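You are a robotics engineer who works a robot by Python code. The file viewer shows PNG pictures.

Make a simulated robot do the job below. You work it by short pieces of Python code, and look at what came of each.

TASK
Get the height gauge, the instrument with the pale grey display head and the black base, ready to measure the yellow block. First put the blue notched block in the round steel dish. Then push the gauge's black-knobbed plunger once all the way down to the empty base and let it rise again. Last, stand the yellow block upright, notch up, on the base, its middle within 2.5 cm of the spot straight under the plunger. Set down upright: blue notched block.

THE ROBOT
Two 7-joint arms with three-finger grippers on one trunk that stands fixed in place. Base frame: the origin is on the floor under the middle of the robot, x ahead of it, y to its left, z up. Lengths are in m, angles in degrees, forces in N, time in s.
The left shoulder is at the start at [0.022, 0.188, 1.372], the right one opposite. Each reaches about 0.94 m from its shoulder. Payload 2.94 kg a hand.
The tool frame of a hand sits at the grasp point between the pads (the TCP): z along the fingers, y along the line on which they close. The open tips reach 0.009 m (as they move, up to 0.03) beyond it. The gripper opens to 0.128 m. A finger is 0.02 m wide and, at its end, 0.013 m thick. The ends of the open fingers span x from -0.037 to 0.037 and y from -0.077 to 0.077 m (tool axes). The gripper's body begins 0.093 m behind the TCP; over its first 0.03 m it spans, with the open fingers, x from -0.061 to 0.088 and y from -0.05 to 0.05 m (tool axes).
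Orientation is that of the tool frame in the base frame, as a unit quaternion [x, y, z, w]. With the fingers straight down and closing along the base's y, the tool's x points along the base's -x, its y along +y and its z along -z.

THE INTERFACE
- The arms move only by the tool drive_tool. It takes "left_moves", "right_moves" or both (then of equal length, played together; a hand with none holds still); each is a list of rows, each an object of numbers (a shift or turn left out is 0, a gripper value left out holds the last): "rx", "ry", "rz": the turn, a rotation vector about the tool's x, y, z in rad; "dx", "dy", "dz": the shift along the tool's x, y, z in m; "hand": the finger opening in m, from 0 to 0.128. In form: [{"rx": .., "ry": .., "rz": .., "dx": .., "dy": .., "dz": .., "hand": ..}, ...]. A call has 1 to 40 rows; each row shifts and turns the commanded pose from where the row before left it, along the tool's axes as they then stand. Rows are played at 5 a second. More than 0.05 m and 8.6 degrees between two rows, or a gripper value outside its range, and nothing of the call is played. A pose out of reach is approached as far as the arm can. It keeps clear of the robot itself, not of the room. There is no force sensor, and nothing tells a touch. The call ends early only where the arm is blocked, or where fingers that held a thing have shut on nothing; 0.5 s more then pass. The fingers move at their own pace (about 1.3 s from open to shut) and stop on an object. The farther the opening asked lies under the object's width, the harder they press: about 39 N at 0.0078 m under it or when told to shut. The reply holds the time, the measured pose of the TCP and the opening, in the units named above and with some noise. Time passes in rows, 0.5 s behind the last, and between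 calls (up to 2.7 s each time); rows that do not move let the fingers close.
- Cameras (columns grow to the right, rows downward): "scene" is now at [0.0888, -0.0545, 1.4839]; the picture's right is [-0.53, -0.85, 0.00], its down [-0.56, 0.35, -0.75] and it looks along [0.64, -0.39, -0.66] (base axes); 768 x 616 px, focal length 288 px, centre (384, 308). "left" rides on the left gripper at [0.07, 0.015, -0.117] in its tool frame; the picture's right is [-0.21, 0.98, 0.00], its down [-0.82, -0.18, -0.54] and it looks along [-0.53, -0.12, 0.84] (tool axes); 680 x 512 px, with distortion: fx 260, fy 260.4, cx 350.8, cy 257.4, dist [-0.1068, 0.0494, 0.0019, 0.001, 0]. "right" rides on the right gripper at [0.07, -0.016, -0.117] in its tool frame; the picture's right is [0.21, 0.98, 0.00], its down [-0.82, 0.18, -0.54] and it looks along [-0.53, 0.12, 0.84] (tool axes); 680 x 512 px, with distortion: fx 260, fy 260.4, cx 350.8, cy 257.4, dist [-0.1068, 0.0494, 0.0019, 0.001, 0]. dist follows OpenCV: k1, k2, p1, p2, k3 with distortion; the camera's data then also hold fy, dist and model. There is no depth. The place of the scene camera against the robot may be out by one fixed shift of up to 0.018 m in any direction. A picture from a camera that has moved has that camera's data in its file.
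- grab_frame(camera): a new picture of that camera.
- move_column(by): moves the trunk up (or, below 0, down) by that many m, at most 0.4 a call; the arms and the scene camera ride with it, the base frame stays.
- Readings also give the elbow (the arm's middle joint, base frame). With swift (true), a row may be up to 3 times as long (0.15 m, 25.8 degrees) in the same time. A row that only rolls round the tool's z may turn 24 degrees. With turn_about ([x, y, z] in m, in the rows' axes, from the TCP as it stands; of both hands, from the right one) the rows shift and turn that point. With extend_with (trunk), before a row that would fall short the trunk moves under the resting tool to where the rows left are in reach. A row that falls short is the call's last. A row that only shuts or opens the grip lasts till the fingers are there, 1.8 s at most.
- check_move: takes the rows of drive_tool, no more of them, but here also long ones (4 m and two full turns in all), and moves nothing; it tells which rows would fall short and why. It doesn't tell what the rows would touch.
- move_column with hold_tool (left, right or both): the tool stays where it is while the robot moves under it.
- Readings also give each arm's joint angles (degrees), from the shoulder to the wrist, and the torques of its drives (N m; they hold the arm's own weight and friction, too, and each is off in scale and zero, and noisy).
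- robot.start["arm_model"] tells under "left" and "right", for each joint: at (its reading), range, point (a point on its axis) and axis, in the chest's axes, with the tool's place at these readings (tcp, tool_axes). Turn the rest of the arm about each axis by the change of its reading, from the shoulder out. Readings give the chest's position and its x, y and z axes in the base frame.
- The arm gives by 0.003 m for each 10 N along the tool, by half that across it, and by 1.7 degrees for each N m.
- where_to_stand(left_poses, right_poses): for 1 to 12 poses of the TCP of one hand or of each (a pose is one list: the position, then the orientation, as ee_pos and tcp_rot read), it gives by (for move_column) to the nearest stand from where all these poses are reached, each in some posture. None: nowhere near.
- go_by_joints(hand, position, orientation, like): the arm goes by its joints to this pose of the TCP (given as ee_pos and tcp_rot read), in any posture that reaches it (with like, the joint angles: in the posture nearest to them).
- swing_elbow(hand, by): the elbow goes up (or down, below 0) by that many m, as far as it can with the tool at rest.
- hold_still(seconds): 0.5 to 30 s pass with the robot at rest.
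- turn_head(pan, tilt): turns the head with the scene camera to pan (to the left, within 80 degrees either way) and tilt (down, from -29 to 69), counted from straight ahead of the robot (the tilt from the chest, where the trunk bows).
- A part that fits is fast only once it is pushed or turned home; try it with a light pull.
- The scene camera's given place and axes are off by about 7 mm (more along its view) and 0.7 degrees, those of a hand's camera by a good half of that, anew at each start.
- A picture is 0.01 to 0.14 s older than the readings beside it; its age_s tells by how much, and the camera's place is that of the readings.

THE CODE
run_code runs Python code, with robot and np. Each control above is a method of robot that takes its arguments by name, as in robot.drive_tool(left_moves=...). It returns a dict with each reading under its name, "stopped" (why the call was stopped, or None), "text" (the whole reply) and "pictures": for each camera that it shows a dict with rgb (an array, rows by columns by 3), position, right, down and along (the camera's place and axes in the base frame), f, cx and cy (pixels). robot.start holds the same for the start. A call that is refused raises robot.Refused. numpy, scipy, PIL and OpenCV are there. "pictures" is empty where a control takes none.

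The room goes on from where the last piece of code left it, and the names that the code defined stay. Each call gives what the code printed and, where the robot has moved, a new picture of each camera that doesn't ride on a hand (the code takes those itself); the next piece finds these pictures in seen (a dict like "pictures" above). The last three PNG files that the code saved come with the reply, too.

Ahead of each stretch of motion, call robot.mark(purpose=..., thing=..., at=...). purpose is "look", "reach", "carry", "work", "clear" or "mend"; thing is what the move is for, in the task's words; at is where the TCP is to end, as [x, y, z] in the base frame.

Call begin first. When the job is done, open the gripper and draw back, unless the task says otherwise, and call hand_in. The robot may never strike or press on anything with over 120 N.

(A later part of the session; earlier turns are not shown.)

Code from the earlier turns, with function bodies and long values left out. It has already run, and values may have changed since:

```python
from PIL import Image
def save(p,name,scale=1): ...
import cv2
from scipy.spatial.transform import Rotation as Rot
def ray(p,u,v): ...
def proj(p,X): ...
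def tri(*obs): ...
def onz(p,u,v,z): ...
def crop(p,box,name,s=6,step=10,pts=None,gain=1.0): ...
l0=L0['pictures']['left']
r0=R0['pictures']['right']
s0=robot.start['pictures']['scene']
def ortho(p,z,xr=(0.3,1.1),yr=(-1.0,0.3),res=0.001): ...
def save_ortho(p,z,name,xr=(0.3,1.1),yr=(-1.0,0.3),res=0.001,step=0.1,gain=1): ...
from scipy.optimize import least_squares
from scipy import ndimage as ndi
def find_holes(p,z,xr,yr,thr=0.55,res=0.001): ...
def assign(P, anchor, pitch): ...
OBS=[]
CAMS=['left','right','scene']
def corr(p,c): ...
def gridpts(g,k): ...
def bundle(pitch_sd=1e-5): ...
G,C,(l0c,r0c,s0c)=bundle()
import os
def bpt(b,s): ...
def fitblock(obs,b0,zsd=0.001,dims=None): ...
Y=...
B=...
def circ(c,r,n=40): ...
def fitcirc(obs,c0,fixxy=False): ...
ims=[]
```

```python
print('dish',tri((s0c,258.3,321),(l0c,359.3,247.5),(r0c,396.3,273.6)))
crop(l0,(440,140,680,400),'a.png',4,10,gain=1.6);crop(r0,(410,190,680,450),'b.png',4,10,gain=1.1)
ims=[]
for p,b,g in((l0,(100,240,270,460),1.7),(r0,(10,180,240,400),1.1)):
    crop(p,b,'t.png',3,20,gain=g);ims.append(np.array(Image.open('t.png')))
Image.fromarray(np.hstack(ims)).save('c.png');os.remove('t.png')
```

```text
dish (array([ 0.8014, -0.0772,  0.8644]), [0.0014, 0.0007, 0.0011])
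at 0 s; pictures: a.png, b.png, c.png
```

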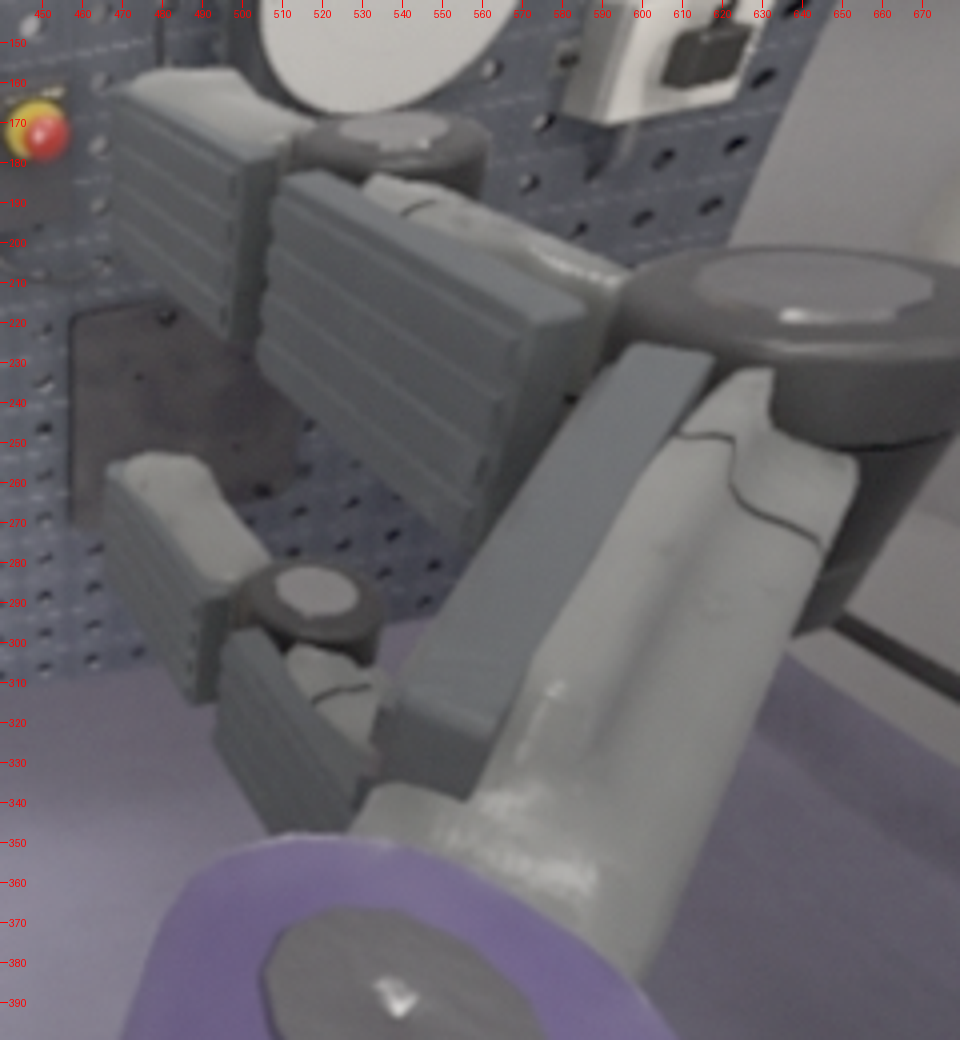

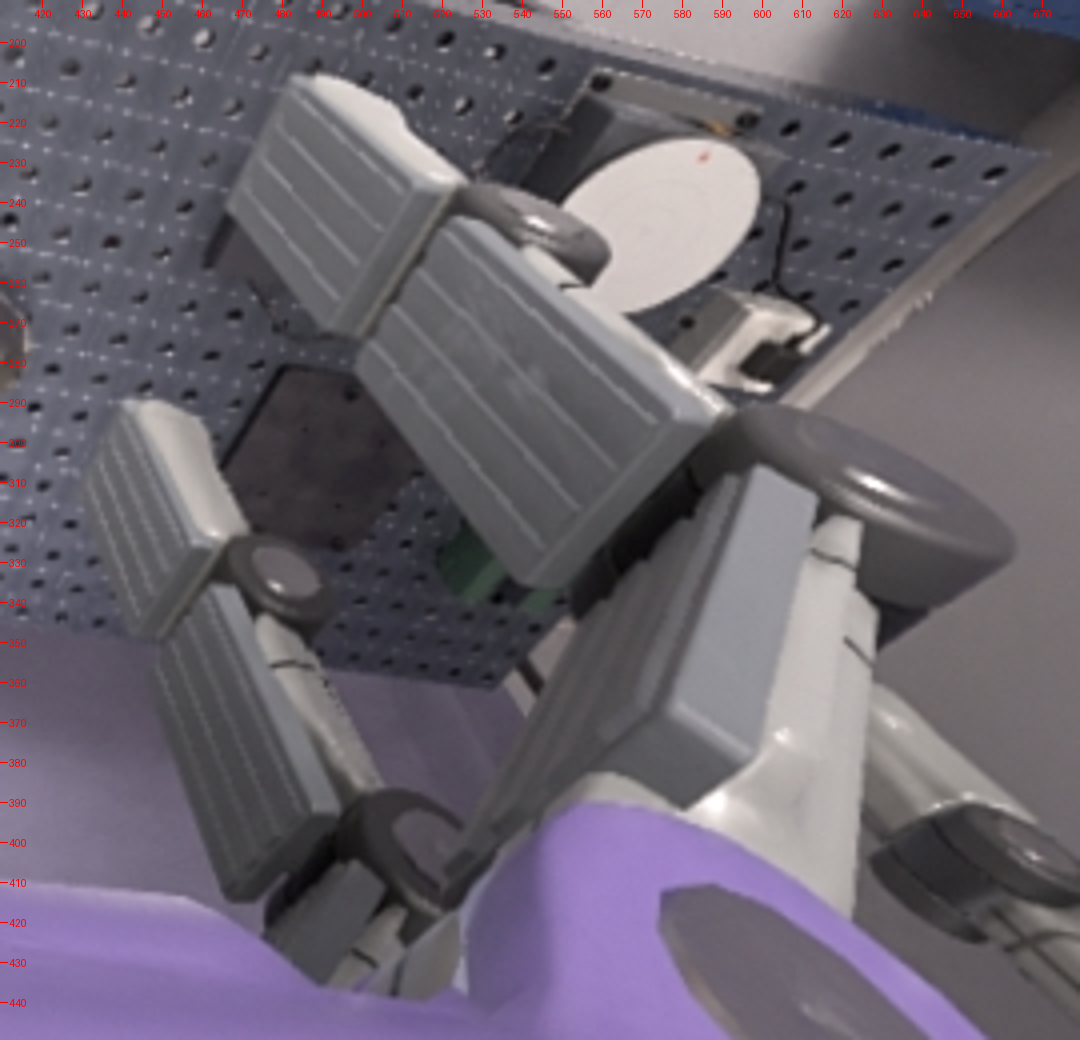

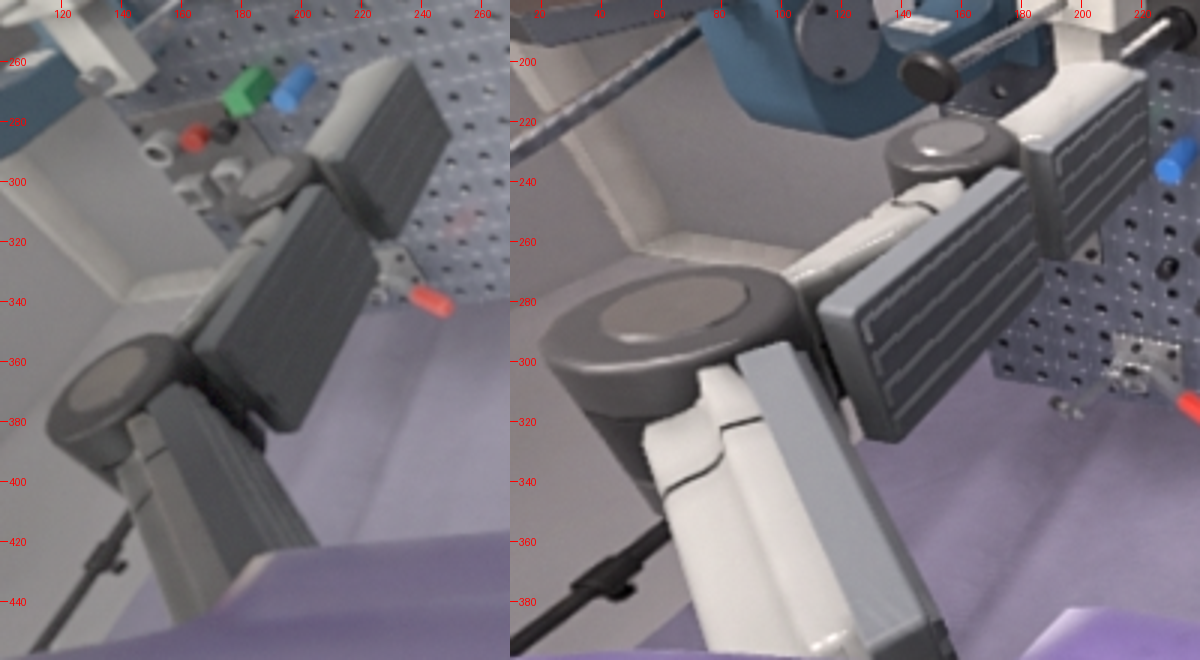

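```python
S=robot.start
def totool(p,pos,q):
    R=Rot.from_quat(q).as_matrix();o=dict(p)
    o['position']=R.T@(np.array(p['position'])-pos)
    for k in('right','down','along'):o[k]=R.T@np.array(p[k])
    return o
lt=totool(l0c,S['left_ee_pos'],S['left_tcp_rot']);rt=totool(r0c,S['right_ee_pos'],S['right_tcp_rot'])
for n,a,b in(('near tip +x',(467,161),(483,208.5)),('near tip -x',(467,193),(466,240)),('near pad root +x',(500,178),(514,235)),('near pad root -x',(496,224),(492,273.5)),
 ('near mid root +x',(572,219),(580,293)),('near mid root -x',(556,278),(540,336)),('hinge1',(538,171.5),(543,244)),('hinge2',(641,210),(625,307)),('knuckle',(539,389),(612,443)),
 ('far tip +x',(466.5,256),(440,290)),('far tip -x',(466,279),(429.5,312)),('far root +x',(490,289),(457,326)),('far root -x',(488,315),(444,349)),
 ('th tip +x',(237,259.5),(222,203)),('th tip -x',(250,284),(222,231)),('th root +x',(210,294),(189,229)),('th root -x',(229,319),(192,266)),('th hinge2',(135,365),(64,283))):
    print(n,tri((lt,*a),(rt,*b)))
AM=S['arm_model']
def fk(q,side='right',chest=None):
    m=AM[side];R=np.eye(3);t=np.zeros(3);pts=[]
    for i in range(7):
        p=np.array(m['point'][i]);a=np.array(m['axis'][i]);a/=np.linalg.norm(a)
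        pts.append(R@p+t)
        Ri=Rot.from_rotvec(a*np.radians(q[i]-m['at'][i])).as_matrix()
        t=t+R@(p-Ri@p);R=R@Ri
    P=R@np.array(m['tcp'])+t;A=R@np.array(m['tool_axes']).T
    cp,ca=chest if chest is not None else (S['chest position'],S['chest axes'])
    Cm=np.array(ca).T
    return Cm@P+cp,Cm@A,np.array(pts)@Cm.T+cp
print(fk(S['right_joint angles']))
def ori(yaw,pitch,roll=0):
    y,p=np.radians([yaw,pitch]);z=np.array([np.cos(p)*np.cos(y),np.cos(p)*np.sin(y),-np.sin(p)]);yy=np.array([-np.sin(y),np.cos(y),0])
    return np.stack([np.cross(yy,z),yy,z],1)@Rot.from_euler('z',roll,degrees=True).as_matrix()
def pose(p,R): return [float(v) for v in p]+[float(v) for v in Rot.from_matrix(R).as_quat()]
cands={'blue':pose([0.475,-0.648,0.93],ori(-39,35)),'dish':pose([0.80,-0.078,0.91],ori(10,35)),'knobtop':pose([0.499,-0.68,1.30],ori(-40,0,90)),'knoblow':pose([0.499,-0.68,1.13],ori(-40,0,90)),
'knobtopV':pose([0.499,-0.68,1.30],ori(-40,90)),'knoblowV':pose([0.499,-0.68,1.14],ori(-40,90)),
'yel':pose([0.467,-0.32,0.905],ori(50,35)),'yel2':pose([0.467,-0.32,0.905],ori(-40,35)),'yplace':pose([0.495,-0.675,0.93],ori(-40,35))}
for k,v in cands.items(): print(k,robot.where_to_stand(right_poses=[v])['text'])
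print(robot.where_to_stand(right_poses=list(cands.values()))['text'])
```

```text
near tip +x (array([ 0.0382,  0.0572, -0.0044]), [0.001, 0.001])
near tip -x (array([0.0194, 0.0599, 0.0017]), [0.0002, 0.0002])
near pad root +x (array([ 0.0378,  0.059 , -0.0299]), [0.0011, 0.0011])
near pad root -x (array([ 0.0204,  0.0579, -0.032 ]), [0.0009, 0.0009])
near mid root +x (array([ 0.0384,  0.0585, -0.0655]), [0.0012, 0.0012])
near mid root -x (array([ 0.0203,  0.0585, -0.0654]), [0.0011, 0.0011])
hinge1 (array([ 0.0376,  0.0719, -0.0311]), [0.0008, 0.0008])
hinge2 (array([ 0.0377,  0.0724, -0.0666]), [0.0008, 0.0008])
knuckle (array([ 0.0399,  0.028 , -0.1034]), [0.0007, 0.0007])
far tip +x (array([-0.0154,  0.0591, -0.0002]), [0.001, 0.001])
far tip -x (array([-0.0325,  0.0593, -0.0004]), [0.0004, 0.0004])
far root +x (array([-0.0137,  0.0586, -0.0302]), [0.0011, 0.0011])
far root -x (array([-0.0299,  0.0586, -0.0313]), [0.0009, 0.0009])
th tip +x (array([ 0.0143, -0.0622, -0.0063]), [0.0017, 0.0017])
th tip -x (array([-0.0025, -0.0633, -0.0049]), [0.0026, 0.0026])
th root +x (array([ 0.0175, -0.0604, -0.0384]), [0.0015, 0.0015])
th root -x (array([-0.0044, -0.0655, -0.0313]), [0.0011, 0.0011])
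th hinge2 (array([ 0.0127, -0.0783, -0.0671]), [0.0009, 0.0009])
(array([ 0.33864691, -0.35085481,  1.5443997 ]), array([[-9.99960368e-01,  8.81285291e-04,  9.14069274e-04],
       [ 9.57973484e-04,  9.99999085e-01,  9.83012928e-04],
       [-9.13123603e-04,  1.09418461e-03, -9.99960286e-01]]), array([[ 0.00293486, -0.125004  ,  1.339542  ],
       [ 0.0198237 , -0.18640457,  1.3751027 ],
       [ 0.09117758, -0.1416074 ,  1.44460508],
       [ 0.26252666, -0.06521322,  1.61979921],
       [ 0.30073556, -0.14773695,  1.68525109],
       [ 0.33850882, -0.35106494,  1.78234667],
       [ 0.33847147, -0.35101638,  1.72737428]]))
blue by: 0.0
dish by: -0.1
knobtop by: 0.0
knoblow by: 0.0
knobtopV by: None
knoblowV by: -0.1
yel by: 0.0
yel2 by: 0.0
yplace by: -0.1
by: None
at 0 s; pictures: scene
```

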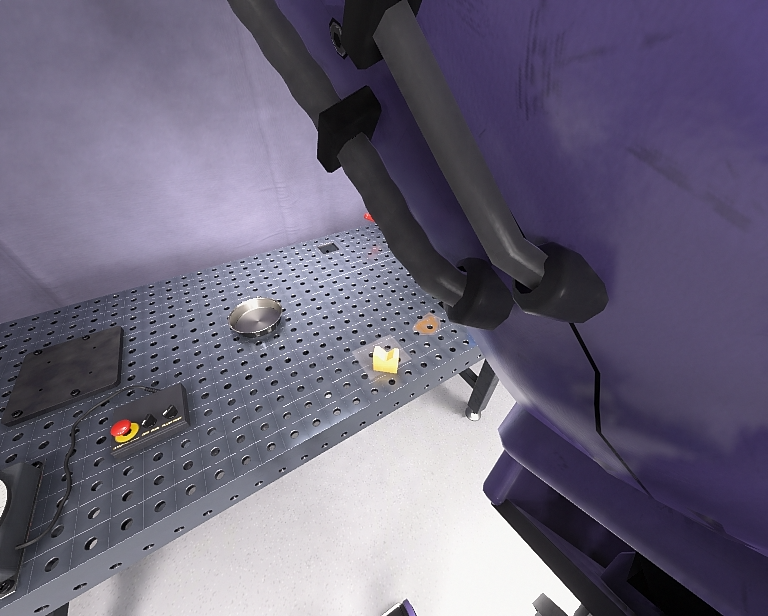

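```python
RNG=np.array(AM['right']['range'])
def ik(p,R,q0,chest=None,w=None):
    w=np.ones(7) if w is None else np.array(w)
    def f(q):
        P,A,_=fk(q,chest=chest)
        return np.r_[(P-p)*1000,Rot.from_matrix(R.T@A).as_rotvec()*300,(q-q0)*0.01*w]
    s=least_squares(f,np.clip(q0,RNG[:,0]+3,RNG[:,1]-3),bounds=(RNG[:,0]+2,RNG[:,1]-2))
    return s.x,np.linalg.norm(s.fun[:6])
def grasp_tcp(c,z0,yaw,pitch,sc=0.015,clr=0.006,tip=0.029):
    R=ori(yaw,pitch);h=np.array([np.cos(np.radians(yaw)),np.sin(np.radians(yaw)),0])
    tipc=np.array([c[0],c[1],z0+clr+0.037*np.cos(np.radians(pitch))])+h*sc
    return tipc-R[:,2]*tip,R
pb,Rb=grasp_tcp(B,0.878,-39,40);pd,Rd=grasp_tcp((0.805,-0.078),0.857,12,40);py,Ry=grasp_tcp(Y,0.8527,49.6,35);pp,Rp=grasp_tcp((0.499,-0.68),0.878,-30,35)
pre=pb-Rb[:,2]*0.16
KP={'pre':(pre,Rb),'blue':(pb,Rb),'dish':(pd,Rd),'ktop':(np.array([0.49,-0.68,1.32]),ori(-40,0)),'klow':(np.array([0.49,-0.68,1.15]),ori(-40,0)),'ypre':(py-Ry[:,2]*0.1,Ry),'yel':(py,Ry),'place':(pp,Rp)}
print(robot.where_to_stand(right_poses=[pose(*v) for v in KP.values()])['text'])
ch=(np.array(S['chest position'])+[0,0,-0.15],S['chest axes'])
for q5,q6,q7 in((90,40,90),(-90,-40,-90),(90,-40,90),(0,0,0)):
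  print()
  for k,(p,R) in KP.items():
    q,e=ik(p,R,np.array([20,35,0,70,q5,q6,q7.]),ch,[1,2,1,1,.3,.3,.3]);print(k,p.round(3),q.round(0),round(e,1),fk(q,chest=ch)[2][3].round(2))
```

```text
Traceback (most recent call last):
  File "code10", line 22
    q,e=ik(p,R,np.array([20,35,0,70,q5,q6,q7.]),ch,[1,2,1,1,.3,.3,.3]);print(k,p.round(3),q.round(0),round(e,1),fk(q,chest=ch)[2][3].round(2))
                                             ^
SyntaxError: invalid syntax
at 0 s; pictures: none, as the robot has not moved
```

```python
RNG=np.array(AM['right']['range'])
def ik(p,R,q0,chest=None,w=None):
    w=np.ones(7) if w is None else np.array(w)
    def f(q):
        P,A,_=fk(q,chest=chest)
        return np.r_[(P-p)*1000,Rot.from_matrix(R.T@A).as_rotvec()*300,(q-q0)*0.01*w]
    s=least_squares(f,np.clip(q0,RNG[:,0]+3,RNG[:,1]-3),bounds=(RNG[:,0]+2,RNG[:,1]-2))
    return s.x,np.linalg.norm(s.fun[:6])
def grasp_tcp(c,z0,yaw,pitch,sc=0.015,clr=0.006,tip=0.029):
    R=ori(yaw,pitch);h=np.array([np.cos(np.radians(yaw)),np.sin(np.radians(yaw)),0])
    tipc=np.array([c[0],c[1],z0+clr+0.037*np.cos(np.radians(pitch))])+h*sc
    return tipc-R[:,2]*tip,R
pb,Rb=grasp_tcp(B,0.878,-39,40);pd,Rd=grasp_tcp((0.805,-0.078),0.857,12,40);py,Ry=grasp_tcp(Y,0.8527,49.6,35);pp,Rp=grasp_tcp((0.499,-0.68),0.878,-30,35)
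pre=pb-Rb[:,2]*0.16
KP={'pre':(pre,Rb),'blue':(pb,Rb),'dish':(pd,Rd),'ktop':(np.array([0.49,-0.68,1.32]),ori(-40,0)),'klow':(np.array([0.49,-0.68,1.15]),ori(-40,0)),'ypre':(py-Ry[:,2]*0.1,Ry),'yel':(py,Ry),'place':(pp,Rp)}
print(robot.where_to_stand(right_poses=[pose(*v) for v in KP.values()])['text'])
ch=(np.array(S['chest position'])+[0,0,-0.15],S['chest axes'])
for q5,q6,q7 in((90,40,90),(-90,-40,-90),(90,-40,90),(-90,40,-90)):
  print()
  for k,(p,R) in KP.items():
    q,e=ik(p,R,np.array([20.,35,0,70,q5,q6,q7]),ch,[1,2,1,1,.3,.3,.3]);print(k,p.round(3),q.round(0),round(e,1),fk(q,chest=ch)[2][3].round(2))
```

```text
by: -0.1

pre [ 0.38  -0.57   1.034] [   4.   41.   42.  131.   26. -101.   26.] 0.0 [ 0.02 -0.45  0.93]
blue [ 0.475 -0.647  0.931] [  7.  43.  30. 104.  21. -75.  25.] 0.0 [ 0.04 -0.45  0.93]
dish [ 0.798 -0.08   0.91 ] [ 58.  23. -27.  67.  25. -57.  22.] 0.0 [ 0.32 -0.27  1.  ]
ktop [ 0.49 -0.68  1.32] [ 34.  50.  44. 109.  12. -72.   8.] 0.0 [ 0.18 -0.47  1.01]
klow [ 0.49 -0.68  1.15] [ 11.  42.  38. 111.   5. -51.  26.] 0.0 [ 0.06 -0.45  0.93]
ypre [ 0.412 -0.386  0.963] [  1.  42.  36. 111. -88.  89. 133.] 0.0 [ 0.   -0.46  0.93]
yel [ 0.465 -0.324  0.906] [  4.  41.  21. 109. -95.  77. 134.] 0.0 [ 0.03 -0.44  0.92]
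place [ 0.491 -0.676  0.931] [  6.  44.  33.  97.  31. -63.  12.] 0.0 [ 0.03 -0.46  0.94]

pre [ 0.38  -0.57   1.034] [   4.   41.   42.  131. -154.  101. -154.] 0.0 [ 0.02 -0.45  0.93]
blue [ 0.475 -0.647  0.931] [   7.   43.   30.  104. -159.   75. -155.] 0.0 [ 0.04 -0.45  0.93]
dish [ 0.798 -0.08   0.91 ] [  58.   23.  -27.   67. -155.   57. -158.] 0.0 [ 0.32 -0.27  1.  ]
ktop [ 0.49 -0.68  1.32] [  18.   66.   38.  108. -162.   66. -149.] 0.0 [ 0.09 -0.53  1.06]
klow [ 0.49 -0.68  1.15] [  13.   38.   45.  110. -162.   50. -170.] 27.1 [ 0.08 -0.44  0.92]
ypre [ 0.412 -0.386  0.963] [   9.  116.  -43.  111. -162.  -34. -120.] 0.0 [ 0.04 -0.53  1.33]
yel [ 0.465 -0.324  0.906] [  81.  100. -114.  111. -162.  -22. -124.] 0.0 [ 0.11 -0.54  1.28]
place [ 0.491 -0.676  0.931] [   6.   44.   33.   97. -149.   63. -168.] 0.0 [ 0.03 -0.46  0.94]

pre [ 0.38  -0.57   1.034] [   5.   40.   42.  131.   25. -101.   25.] 0.0 [ 0.03 -0.45  0.92]
blue [ 0.475 -0.647  0.931] [  7.  42.  31. 104.  21. -76.  24.] 0.0 [ 0.04 -0.45  0.93]
dish [ 0.798 -0.08   0.91 ] [ 57.  23. -26.  67.  25. -57.  21.] 0.0 [ 0.32 -0.27  1.  ]
ktop [ 0.49 -0.68  1.32] [ 35.  49.  44. 109.  12. -72.   8.] 0.0 [ 0.18 -0.47  1.01]
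klow [ 0.49 -0.68  1.15] [ 11.  42.  38. 111.   5. -51.  25.] 0.0 [ 0.06 -0.45  0.93]
ypre [ 0.412 -0.386  0.963] [  3.  40.  37. 111.  90. -92. -46.] 0.0 [ 0.01 -0.45  0.92]
yel [ 0.465 -0.324  0.906] [  5.  39.  22. 109.  83. -79. -46.] 0.0 [ 0.03 -0.44  0.91]
place [ 0.491 -0.676  0.931] [  6.  43.  34.  97.  30. -63.  11.] 0.0 [ 0.04 -0.46  0.93]

pre [ 0.38  -0.57   1.034] [   5.   40.   42.  131. -155.  101. -155.] 0.0 [ 0.03 -0.45  0.92]
blue [ 0.475 -0.647  0.931] [   8.   42.   31.  104. -159.   76. -156.] 0.0 [ 0.04 -0.45  0.93]
dish [ 0.798 -0.08   0.91 ] [  57.   23.  -26.   67. -155.   57. -159.] 0.0 [ 0.32 -0.27  1.  ]
ktop [ 0.49 -0.68  1.32] [  18.   66.   38.  108. -162.   66. -149.] 0.0 [ 0.09 -0.53  1.06]
klow [ 0.49 -0.68  1.15] [  13.   38.   45.  110. -162.   50. -170.] 27.1 [ 0.08 -0.44  0.92]
ypre [ 0.412 -0.386  0.963] [   9.  116.  -43.  111. -162.  -34. -120.] 0.0 [ 0.04 -0.53  1.33]
yel [ 0.465 -0.324  0.906] [  81.  100. -114.  111. -162.  -22. -124.] 0.0 [ 0.11 -0.54  1.28]
place [ 0.491 -0.676  0.931] [   6.   43.   34.   97. -150.   63. -169.] 0.0 [ 0.04 -0.46  0.93]
at 0 s; pictures: scene
```

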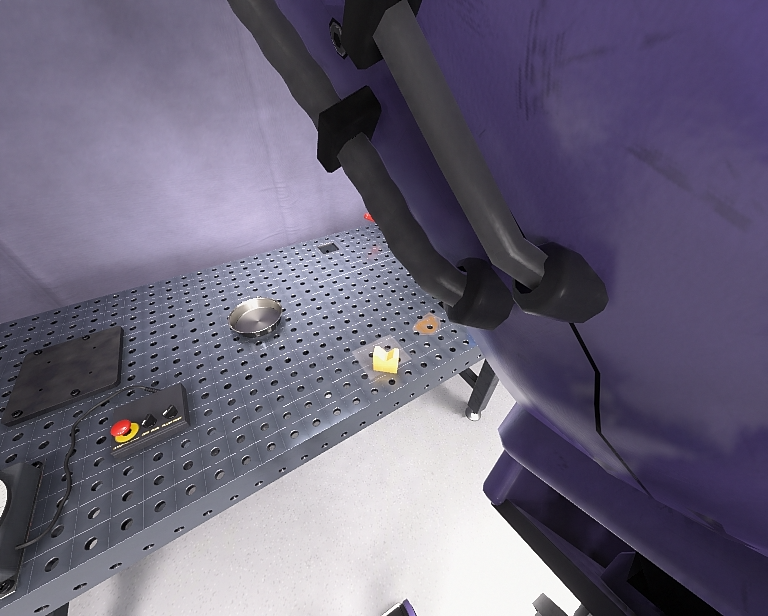

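```python
ch=(np.array(S['chest position'])+[0,0,-0.10],S['chest axes'])
for k,(p,R) in KP.items():
    q,e=ik(p,R,np.array([20.,45,0,70,50,-60,0]),ch,[1,2,1,1,.3,.3,.3]);print(k,p.round(3),q.round(0),round(e,1),fk(q,chest=ch)[2][3].round(2))
q0=np.array(S['right_joint angles'])
for back in (0.16,0.2):
 for q2 in (40,60,80):
  tgt=pb-Rb[:,2]*back+[0,0,0.1]
  q1,e=ik(tgt,Rb,np.array([20.,q2,30,110,30,-80,10]),None,[.3,3,.3,1,.3,.3,.3]);print(tgt.round(3),q1.round(0),e,fk(q1)[2][3].round(2))
  a=fk(q0)[0];d=(tgt-a)/np.linalg.norm(tgt-a)
  for t in np.linspace(0,1,9):
    P,A,J=fk(q0+(q1-q0)*t);print('   ',P.round(2),A[:,2].round(2),J[5].round(2),round(np.linalg.norm(np.cross(P-a,d)),2))
```

```text
pre [ 0.38  -0.57   1.034] [ -6.  44.  36. 130.  26. -89.  34.] 0.0 [-0.04 -0.46  0.99]
blue [ 0.475 -0.647  0.931] [  2.  47.  22. 101.  21. -66.  34.] 0.0 [ 0.01 -0.47  1.  ]
dish [ 0.798 -0.08   0.91 ] [ 57.  23. -31.  63.  25. -50.  24.] 0.0 [ 0.32 -0.27  1.05]
ktop [ 0.49 -0.68  1.32] [ 23.  51.  41. 111.  13. -65.  18.] 0.0 [ 0.12 -0.48  1.04]
klow [ 0.49 -0.68  1.15] [  3.  45.  32. 109.  -3. -44.  42.] 0.0 [ 0.02 -0.47  0.99]
ypre [ 0.412 -0.386  0.963] [ -5.  46.  29. 108.  95. -78. -53.] 0.0 [-0.03 -0.47  1.  ]
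yel [ 0.465 -0.324  0.906] [  0.  46.  12. 105.  89. -65. -52.] 0.0 [ 0.01 -0.46  0.99]
place [ 0.491 -0.676  0.931] [  1.  48.  25.  94.  31. -52.  20.] 0.0 [ 0.01 -0.48  1.  ]
[ 0.38  -0.57   1.134] [ -3.  40.  37. 130.  24. -91.  30.] 0.00045303639483397127 [-0.02 -0.45  1.07]
    [ 0.34 -0.35  1.54] [ 0.  0. -1.] [ 0.34 -0.35  1.78] 0.0
    [ 0.3  -0.51  1.48] [-0.29 -0.4  -0.87] [ 0.37 -0.42  1.69] 0.12
    [ 0.23 -0.62  1.5 ] [-0.6  -0.66 -0.45] [ 0.37 -0.46  1.6 ] 0.25
    [ 0.19 -0.66  1.58] [-0.68 -0.71  0.17] [ 0.35 -0.49  1.54] 0.33
    [ 0.24 -0.65  1.65] [-0.37 -0.6   0.71] [ 0.33 -0.51  1.48] 0.33
    [ 0.36 -0.61  1.65] [ 0.21 -0.45  0.87] [ 0.31 -0.51  1.44] 0.28
    [ 0.47 -0.58  1.53] [ 0.75 -0.36  0.55] [ 0.29 -0.49  1.39] 0.23
    [ 0.49 -0.57  1.33] [ 0.92 -0.39 -0.07] [ 0.27 -0.48  1.34] 0.15
    [ 0.38 -0.57  1.13] [ 0.6  -0.48 -0.64] [ 0.24 -0.46  1.29] 0.0
[ 0.38  -0.57   1.134] [-18.  59.  32. 129.  32. -79.  52.] 0.000502594350788284 [-0.08 -0.52  1.18]
    [ 0.34 -0.35  1.54] [ 0.  0. -1.] [ 0.34 -0.35  1.78] 0.0
    [ 0.29 -0.52  1.47] [-0.3  -0.36 -0.88] [ 0.36 -0.44  1.68] 0.13
    [ 0.19 -0.63  1.48] [-0.67 -0.58 -0.47] [ 0.35 -0.5   1.6 ] 0.28
    [ 0.13 -0.67  1.58] [-0.78 -0.6   0.18] [ 0.32 -0.53  1.54] 0.37
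    [ 0.18 -0.64  1.68] [-0.47 -0.44  0.76] [ 0.29 -0.53  1.5 ] 0.36
    [ 0.31 -0.59  1.69] [ 0.17 -0.27  0.95] [ 0.27 -0.52  1.47] 0.28
    [ 0.45 -0.55  1.57] [ 0.77 -0.2   0.6 ] [ 0.27 -0.5   1.42] 0.22
    [ 0.49 -0.55  1.35] [ 0.95 -0.29 -0.07] [ 0.26 -0.48  1.36] 0.15
    [ 0.38 -0.57  1.13] [ 0.6  -0.48 -0.64] [ 0.24 -0.46  1.29] 0.0
[ 0.38  -0.57   1.134] [-35.  79.  32. 128.  34. -66.  73.] 0.0006147594834263628 [-0.08 -0.55  1.31]
    [ 0.34 -0.35  1.54] [ 0.  0. -1.] [ 0.34 -0.35  1.78] 0.0
    [ 0.28 -0.53  1.45] [-0.34 -0.3  -0.89] [ 0.36 -0.46  1.67] 0.13
    [ 0.15 -0.64  1.46] [-0.74 -0.47 -0.48] [ 0.33 -0.53  1.58] 0.3
    [ 0.07 -0.67  1.57] [-0.88 -0.44  0.18] [ 0.28 -0.56  1.53] 0.41
    [ 0.11 -0.63  1.7 ] [-0.55 -0.26  0.8 ] [ 0.24 -0.56  1.51] 0.39
    [ 0.27 -0.56  1.73] [ 0.14 -0.08  0.99] [ 0.24 -0.54  1.49] 0.28
    [ 0.44 -0.52  1.6 ] [ 0.79 -0.06  0.61] [ 0.25 -0.51  1.45] 0.2
    [ 0.49 -0.53  1.36] [ 0.97 -0.22 -0.09] [ 0.26 -0.48  1.38] 0.15
    [ 0.38 -0.57  1.13] [ 0.6  -0.48 -0.64] [ 0.24 -0.46  1.29] 0.0
[ 0.356 -0.551  1.16 ] [ -3.  40.  41. 136.  26. -98.  30.] 0.0005659458156282376 [-0.02 -0.45  1.07]
    [ 0.34 -0.35  1.54] [ 0.  0. -1.] [ 0.34 -0.35  1.78] 0.0
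    [ 0.3  -0.51  1.48] [-0.28 -0.4  -0.87] [ 0.37 -0.42  1.68] 0.12
    [ 0.22 -0.62  1.49] [-0.6  -0.66 -0.45] [ 0.36 -0.47  1.6 ] 0.25
    [ 0.17 -0.67  1.57] [-0.68 -0.71  0.17] [ 0.34 -0.5   1.53] 0.34
    [ 0.22 -0.65  1.65] [-0.37 -0.6   0.71] [ 0.31 -0.51  1.48] 0.34
    [ 0.33 -0.61  1.65] [ 0.21 -0.44  0.87] [ 0.28 -0.5   1.44] 0.27
    [ 0.44 -0.57  1.54] [ 0.75 -0.35  0.55] [ 0.26 -0.48  1.4 ] 0.21
    [ 0.46 -0.55  1.34] [ 0.92 -0.38 -0.07] [ 0.24 -0.46  1.36] 0.14
    [ 0.36 -0.55  1.16] [ 0.6  -0.48 -0.64] [ 0.21 -0.44  1.31] 0.0
[ 0.356 -0.551  1.16 ] [-20.  59.  37. 135.  35. -84.  53.] 0.0006191825866126701 [-0.09 -0.52  1.19]
    [ 0.34 -0.35  1.54] [ 0.  0. -1.] [ 0.34 -0.35  1.78] 0.0
    [ 0.29 -0.52  1.46] [-0.3  -0.35 -0.89] [ 0.36 -0.44  1.67] 0.13
    [ 0.18 -0.64  1.47] [-0.67 -0.57 -0.47] [ 0.34 -0.5   1.58] 0.27
    [ 0.11 -0.67  1.57] [-0.79 -0.59  0.17] [ 0.3  -0.53  1.52] 0.37
    [ 0.15 -0.64  1.67] [-0.48 -0.44  0.76] [ 0.27 -0.54  1.49] 0.37
    [ 0.28 -0.58  1.69] [ 0.16 -0.26  0.95] [ 0.25 -0.52  1.46] 0.28
    [ 0.42 -0.54  1.57] [ 0.77 -0.2   0.61] [ 0.24 -0.49  1.43] 0.2
    [ 0.46 -0.53  1.36] [ 0.95 -0.29 -0.07] [ 0.23 -0.47  1.38] 0.14
    [ 0.36 -0.55  1.16] [ 0.6  -0.48 -0.64] [ 0.21 -0.44  1.31] 0.0
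[ 0.356 -0.551  1.16 ] [-43.  78.  41. 134.  37. -69.  74.] 0.0007805994495888089 [-0.1  -0.55  1.33]
    [ 0.34 -0.35  1.54] [ 0.  0. -1.] [ 0.34 -0.35  1.78] 0.0
    [ 0.28 -0.53  1.44] [-0.35 -0.28 -0.89] [ 0.36 -0.46  1.65] 0.13
    [ 0.15 -0.65  1.44] [-0.75 -0.45 -0.49] [ 0.32 -0.54  1.55] 0.29
    [ 0.05 -0.67  1.54] [-0.89 -0.42  0.18] [ 0.26 -0.57  1.5 ] 0.41
    [ 0.08 -0.63  1.68] [-0.56 -0.25  0.79] [ 0.21 -0.57  1.49] 0.4
    [ 0.23 -0.56  1.72] [ 0.14 -0.08  0.99] [ 0.2  -0.54  1.48] 0.29
    [ 0.4  -0.52  1.6 ] [ 0.79 -0.07  0.61] [ 0.21 -0.51  1.46] 0.19
    [ 0.46 -0.52  1.38] [ 0.97 -0.23 -0.09] [ 0.23 -0.47  1.4 ] 0.13
    [ 0.36 -0.55  1.16] [ 0.6  -0.48 -0.64] [ 0.21 -0.44  1.31] 0.0
at 0 s; pictures: none, as the robot has not moved
```

```python
from scipy.spatial.transform import Slerp
ST=dict(S)
def upd(r):
    for k,v in r.items():
        if k not in('pictures',): ST[k]=v
    return r
def cur(): return np.array(ST['right_ee_pos']),Rot.from_quat(ST['right_tcp_rot']).as_matrix()
def chest(): return np.array(ST['chest position']),ST['chest axes']
def path(wps,start=None,v=0.04,w=7.5,blend=0.0,ease=True):
    """poses through waypoints (p,R); blend = corner rounding in rows"""
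    W=[start or cur()]+list(wps);T=[0]
    for a,b in zip(W,W[1:]):
        T.append(T[-1]+max(np.linalg.norm(np.array(b[0])-a[0])/v,np.degrees(Rot.from_matrix(a[1].T@b[1]).magnitude())/w,1e-3))
    T=np.array(T);N=800;tt=np.linspace(0,T[-1],N)
    P=np.stack([np.interp(tt,T,[x[0][i] for x in W]) for i in range(3)],1)
    Q=Slerp(T,Rot.from_matrix([x[1] for x in W]))(np.clip(tt,0,T[-1])).as_quat()
    for i in range(1,N):
        if Q[i]@Q[i-1]<0:Q[i]*=-1
    X=np.hstack([P,Q])
    if blend>0:
        k=int(min(N-1,blend/T[-1]*N))
        Xp=np.vstack([2*X[0]-X[k:0:-1],X,2*X[-1]-X[-2:-k-2:-1]])
        X=ndi.uniform_filter1d(Xp,2*k+1,axis=0)[k:-k]
    n=int(np.ceil(T[-1]+(1.6 if ease and T[-1]>2.4 else 0)));sp=np.ones(n)
    if ease and T[-1]>2.4: sp[[0,-1]]=0.45;sp[[1,-2]]=0.8
    s=np.r_[0,np.cumsum(sp)]/sp.sum()*T[-1]
    X=np.stack([np.interp(s,tt,X[:,i]) for i in range(7)],1)
    return [(x[:3],Rot.from_quat(x[3:]).as_matrix()) for x in X]
def rows(ps,hand=None,hand_from=0):
    out=[]
    for i,((p0,R0),(p1,R1)) in enumerate(zip(ps,ps[1:])):
        d=R0.T@(p1-p0);r=Rot.from_matrix(R0.T@R1).as_rotvec()
        o=dict(zip(('dx','dy','dz','rx','ry','rz'),map(float,np.r_[d,r])))
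        if hand is not None and i>=hand_from:o['hand']=hand
        out.append(o)
    return out
def show(r):
    p,R=cur();z=R[:,2]
    print('stopped:',r['stopped'],'| t',ST['clock'],'pos',p,'yaw %.1f pitch %.1f yz %.1f'%(np.degrees(np.arctan2(z[1],z[0])),np.degrees(np.arcsin(-z[2])),np.degrees(np.arcsin(R[2,1]))),'grip',ST['right_grip_width'])
    print('  q',ST['right_joint angles'],'tau',ST['right_joint torques'],'elbow',ST['right_elbow'],'chest',ST['chest position'])
rw=rows(path([(pre+[0,0,0.1],Rb),(pb+[0,0,0.1],Rb)]))
print(len(rw),robot.check_move(right_moves=rw)['text'])
```

```text
18 every row is in reach
at 0 s; pictures: scene
```

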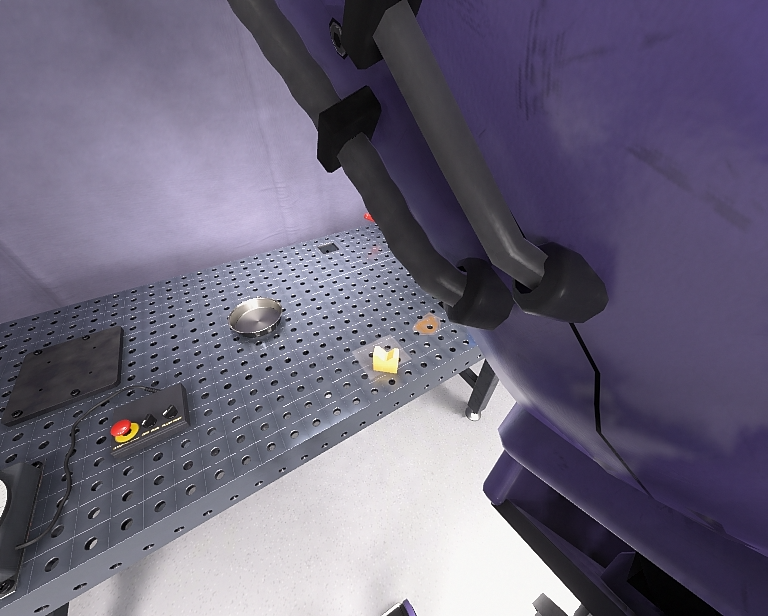

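```python
up=np.array([0,0,0.1])
seq=[(pre,Rb),(pb,Rb),(pb-Rb[:,2]*0.11,Rb),(np.array([0.55,-0.35,1.06]),ori(-15,40)),(pd+[0,0,0.08],Rd),(pd,Rd),(pd-Rd[:,2]*0.1,Rd),(np.array([0.55,-0.45,1.3]),ori(-25,10)),KP['ktop'],KP['klow'],KP['ktop'],(np.array([0.42,-0.5,1.25]),ori(-10,10)),KP['ypre'],KP['yel'],(py+[0,0,0.08],Ry),(pp-Rp[:,2]*0.15,Rp),KP['place']]
ps=[cur()]+[(p+up,R) for p,R in seq]
print(robot.check_move(right_moves=rows(ps))['text'])
q=np.array(S['right_joint angles'])
for a,b in zip(ps,ps[1:]):
    for p,R in path([b],start=a,ease=False)[1:]:
        q,e=ik(p,R,q)
    print((p-up).round(2),q.round(0),round(e,1),fk(q)[2][3].round(2))
```

```text
right hand would fall short: row 4, 5, 6, 7, 8, 9, 10, 11 (row 4: the arm would meet the robot's body; short by 0.027 m and 2.0 degrees; another posture of the arm reaches the last pose; with extend_with the robot looks for a place from which the rows are in reach)
[ 0.38 -0.57  1.03] [104.  14. 125. 131. 149.  75.  80.] 0.0 [ 0.39 -0.17  1.39]
[ 0.47 -0.65  0.93] [ 92.  19. 131. 102. 156.  58.  86.] 0.0 [ 0.39 -0.23  1.32]
[ 0.41 -0.59  1.  ] [101.  15. 128. 123. 152.  70.  82.] 0.0 [ 0.39 -0.19  1.37]
[ 0.55 -0.35  1.06] [120. -13. 133. 127. 145.  64.  86.] 0.0 [0.33 0.01 1.42]
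[ 0.8  -0.08  0.99] [111. -16. 137.  70. 132.  39. 104.] 0.0 [0.33 0.01 1.37]
[ 0.8  -0.08  0.91] [102. -15. 136.  63. 140.  34.  98.] 0.0 [ 0.34 -0.01  1.32]
[ 0.72 -0.1   0.97] [118. -21. 144.  90. 145.  46.  88.] 0.0 [0.3  0.05 1.38]
[ 0.55 -0.45  1.3 ] [133.  -2. 123. 128. 157.  64.  76.] 0.0 [ 0.31 -0.03  1.53]
[ 0.49 -0.68  1.32] [146.  43. 132. 110. 162.  58.  37.] 12.6 [ 0.25 -0.28  1.64]
[ 0.49 -0.68  1.15] [130.  55. 145. 109. 162.  73.  28.] 45.8 [ 0.27 -0.37  1.56]
[ 0.49 -0.68  1.32] [146.  43. 132. 110. 162.  58.  37.] 12.6 [ 0.25 -0.28  1.64]
[ 0.42 -0.5   1.25] [153.  42. 127. 136. 131.  84.  30.] 0.0 [ 0.21 -0.27  1.67]
[ 0.41 -0.39  0.96] [106.  37. 145. 108. 100. 101.  10.] 0.0 [ 0.37 -0.3   1.43]
[ 0.47 -0.32  0.91] [ 98.  19. 145. 106. 120. 105.  19.] 0.0 [ 0.39 -0.21  1.35]
[ 0.47 -0.32  0.99] [106.  18. 139. 112. 114. 109.  21.] 0.0 [ 0.39 -0.19  1.4 ]
[ 0.39 -0.61  1.02] [111.  37. 137. 122. 147.  76.  52.] 0.0 [ 0.36 -0.3   1.47]
[ 0.49 -0.68  0.93] [ 97.  37. 145.  94. 153.  60.  61.] 0.0 [ 0.37 -0.32  1.38]
at 0 s; pictures: scene
```

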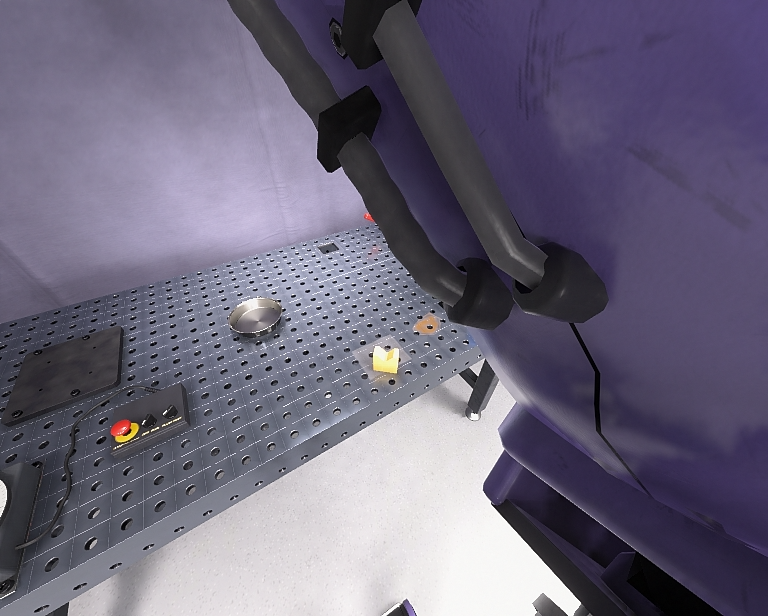

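```python
print('shelf foot',onz(r0c,92,97,0))
q0=np.array(S['right_joint angles']);a=fk(q0)[0]
def dev(q1,tgt):
    d=tgt-a;m=0;cl=9
    for t in np.linspace(0,1,25):
        P=fk(q0+(q1-q0)*t)[0];u=np.clip((P-a)@d/(d@d),0,1);m=max(m,np.linalg.norm(P-a-u*d))
        cl=min(cl,np.linalg.norm(P-[0.499,-0.68,np.clip(P[2],1.0,1.255)]))
    return round(m,3),round(cl,3)
for tgt,R in((pre+up,Rb),(pre+up+[0,0.03,0.04],ori(-39,55)),(np.array([0.40,-0.5,1.2]),ori(-20,40))):
    print(tgt)
    q=np.array([0.,40,40,130,25,-90,30])
    for q3 in range(80,-101,-20):
        q[2]=q3;q,e=ik(tgt,R,q,None,[.1,.1,5,.1,.1,.1,.1]);print('  ',q.round(0),round(e,1),fk(q)[2][3].round(2),dev(q,tgt))
```

```text
shelf foot [ 0.5751 -1.8165  0.    ]
[ 0.3795466  -0.57032877  1.1338305 ]
   [ 52.   1.  80. 132. -13. -99. -45.] 0.0 [ 0.28 -0.19  1.08] (np.float64(0.273), np.float64(0.078))
   [  29.    9.   60.  131.    1. -102.  -17.] 0.0 [ 0.16 -0.27  1.02] (np.float64(0.29), np.float64(0.088))
   [  2.  34.  40. 130.  21. -94.  22.] 0.0 [ 0.   -0.42  1.05] (np.float64(0.331), np.float64(0.113))
   [-25.  68.  31. 129.  33. -73.  61.] 0.0 [-0.09 -0.54  1.24] (np.float64(0.393), np.float64(0.135))
   [-25.  68.  31. 129.  33. -73.  62.] 0.0 [-0.09 -0.54  1.24] (np.float64(0.394), np.float64(0.135))
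   [-25.  68.  31. 129.  33. -73.  62.] 0.0 [-0.09 -0.54  1.24] (np.float64(0.394), np.float64(0.135))
   [-25.  68.  31. 129.  33. -73.  62.] 0.1 [-0.09 -0.54  1.24] (np.float64(0.394), np.float64(0.135))
   [ 29. 125. -60. 131.  22. -43. 119.] 0.0 [ 0.01 -0.51  1.53] (np.float64(0.483), np.float64(0.162))
   [ 52. 123. -80. 132.  25. -46. 111.] 0.0 [-0.01 -0.52  1.5 ] (np.float64(0.517), np.float64(0.162))
   [  74.  123. -100.  132.   26.  -48.  104.] 0.0 [-0.03 -0.53  1.48] (np.float64(0.559), np.float64(0.162))
[ 0.3795466  -0.54032877  1.1738305 ]
   [   7.   51.   36.  126.   39. -113.   37.] 0.0 [ 0.04 -0.49  1.13] (np.float64(0.383), np.float64(0.154))
   [   7.   51.   36.  126.   39. -113.   37.] 0.0 [ 0.04 -0.49  1.13] (np.float64(0.383), np.float64(0.154))
   [   7.   51.   36.  126.   39. -113.   37.] 0.0 [ 0.04 -0.49  1.13] (np.float64(0.383), np.float64(0.154))
   [ -7.  67.  34. 126.  52. -98.  52.] 0.0 [-0.01 -0.54  1.22] (np.float64(0.414), np.float64(0.163))
   [ -7.  67.  34. 126.  52. -98.  52.] 0.0 [-0.01 -0.54  1.22] (np.float64(0.414), np.float64(0.163))
   [ -7.  67.  34. 126.  52. -98.  52.] 0.0 [-0.01 -0.54  1.22] (np.float64(0.414), np.float64(0.163))
   [ -7.  67.  34. 126.  52. -98.  52.] 0.1 [-0.01 -0.54  1.22] (np.float64(0.414), np.float64(0.163))
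   [ 46. 127. -60. 128.  68. -46.  81.] 0.0 [-0.02 -0.51  1.53] (np.float64(0.527), np.float64(0.184))
   [ 70. 125. -80. 129.  66. -53.  77.] 0.0 [-0.03 -0.52  1.49] (np.float64(0.568), np.float64(0.184))
   [  93.  125. -100.  129.   64.  -58.   74.] 0.0 [-0.04 -0.53  1.46] (np.float64(0.616), np.float64(0.184))
[ 0.4 -0.5  1.2]
   [  20.   27.   49.  135.   28. -113.   -1.] 0.0 [ 0.12 -0.38  1.04] (np.float64(0.34), np.float64(0.18))
   [  20.   27.   49.  135.   28. -113.   -1.] 0.0 [ 0.12 -0.38  1.04] (np.float64(0.34), np.float64(0.18))
   [ -1.  49.  40. 134.  45. -93.  26.] 0.0 [-0.01 -0.49  1.12] (np.float64(0.382), np.float64(0.192))
   [-12.  60.  39. 134.  49. -82.  36.] 0.0 [-0.05 -0.52  1.18] (np.float64(0.403), np.float64(0.194))
   [-12.  60.  39. 134.  49. -82.  36.] 0.0 [-0.05 -0.52  1.18] (np.float64(0.403), np.float64(0.194))
   [-12.  60.  39. 134.  49. -82.  36.] 0.0 [-0.05 -0.52  1.18] (np.float64(0.403), np.float64(0.194))
   [-12.  60.  39. 134.  49. -82.  36.] 0.1 [-0.05 -0.52  1.18] (np.float64(0.403), np.float64(0.194))
   [-12.  60.  39. 134.  49. -82.  36.] 0.1 [-0.05 -0.52  1.18] (np.float64(0.403), np.float64(0.194))
   [ 64. 130. -80. 137.  39. -34.  85.] 0.0 [-0.06 -0.51  1.52] (np.float64(0.547), np.float64(0.205))
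   [  89.  130. -100.  137.   44.  -40.   74.] 0.0 [-0.08 -0.52  1.47] (np.float64(0.595), np.float64(0.205))
at 0 s; pictures: none, as the robot has not moved
```

```python
tgt=np.array([0.365,-0.54,1.10]);Rt=ori(-37,40)
q1,e=ik(tgt,Rt,np.array([-5.,42,35,130,25,-90,30]));print(q1.round(0),e,dev(q1,tgt))
robot.mark(purpose='reach',thing='blue notched block',at=[float(v) for v in pb])
try:
    r=upd(robot.go_by_joints(hand='right',position=tgt.tolist(),orientation=Rot.from_matrix(Rt).as_quat().tolist(),like=q1.tolist()));show(r)
except robot.Refused as ex: print('refused',ex)
```

```text
[ -9.  36.  34. 134.  22. -87.  32.] 0.00032619701528290555 (np.float64(0.33), np.float64(0.146))
stopped: None | t 7.3 pos [ 0.3651 -0.5399  1.0994] yaw -36.4 pitch 40.0 yz 0.4 grip 0.1281
  q [-17.0, 49.1, 29.3, 133.7, 25.5, -79.9, 46.4] tau [3.86, 15.31, 8.4, 5.09, -1.01, 1.06, 0.11] elbow [-0.0913, -0.4817, 1.1281] chest [-0.0166, 0.0007, 1.3419]
at 7 s; pictures: scene
```

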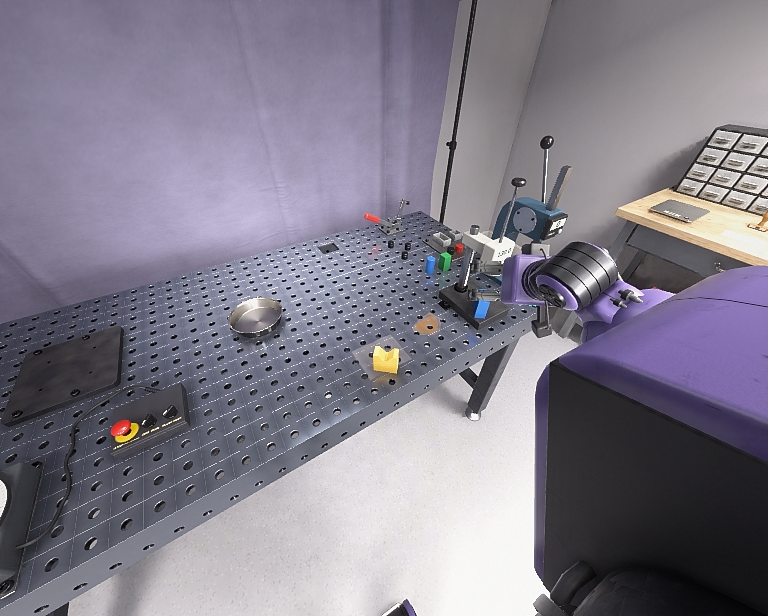

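```python
s1=seen['scene'];r1=robot.grab_frame(camera='right')['pictures']['right'];T1=cur()
crop(s1,(410,150,660,350),'a.png',5,10);Image.fromarray(r1['rgb'][::-1,::-1]).resize((1360,1024),Image.LANCZOS).save('b.png')
```

```text
at 7 s; pictures: a.png, b.png
```

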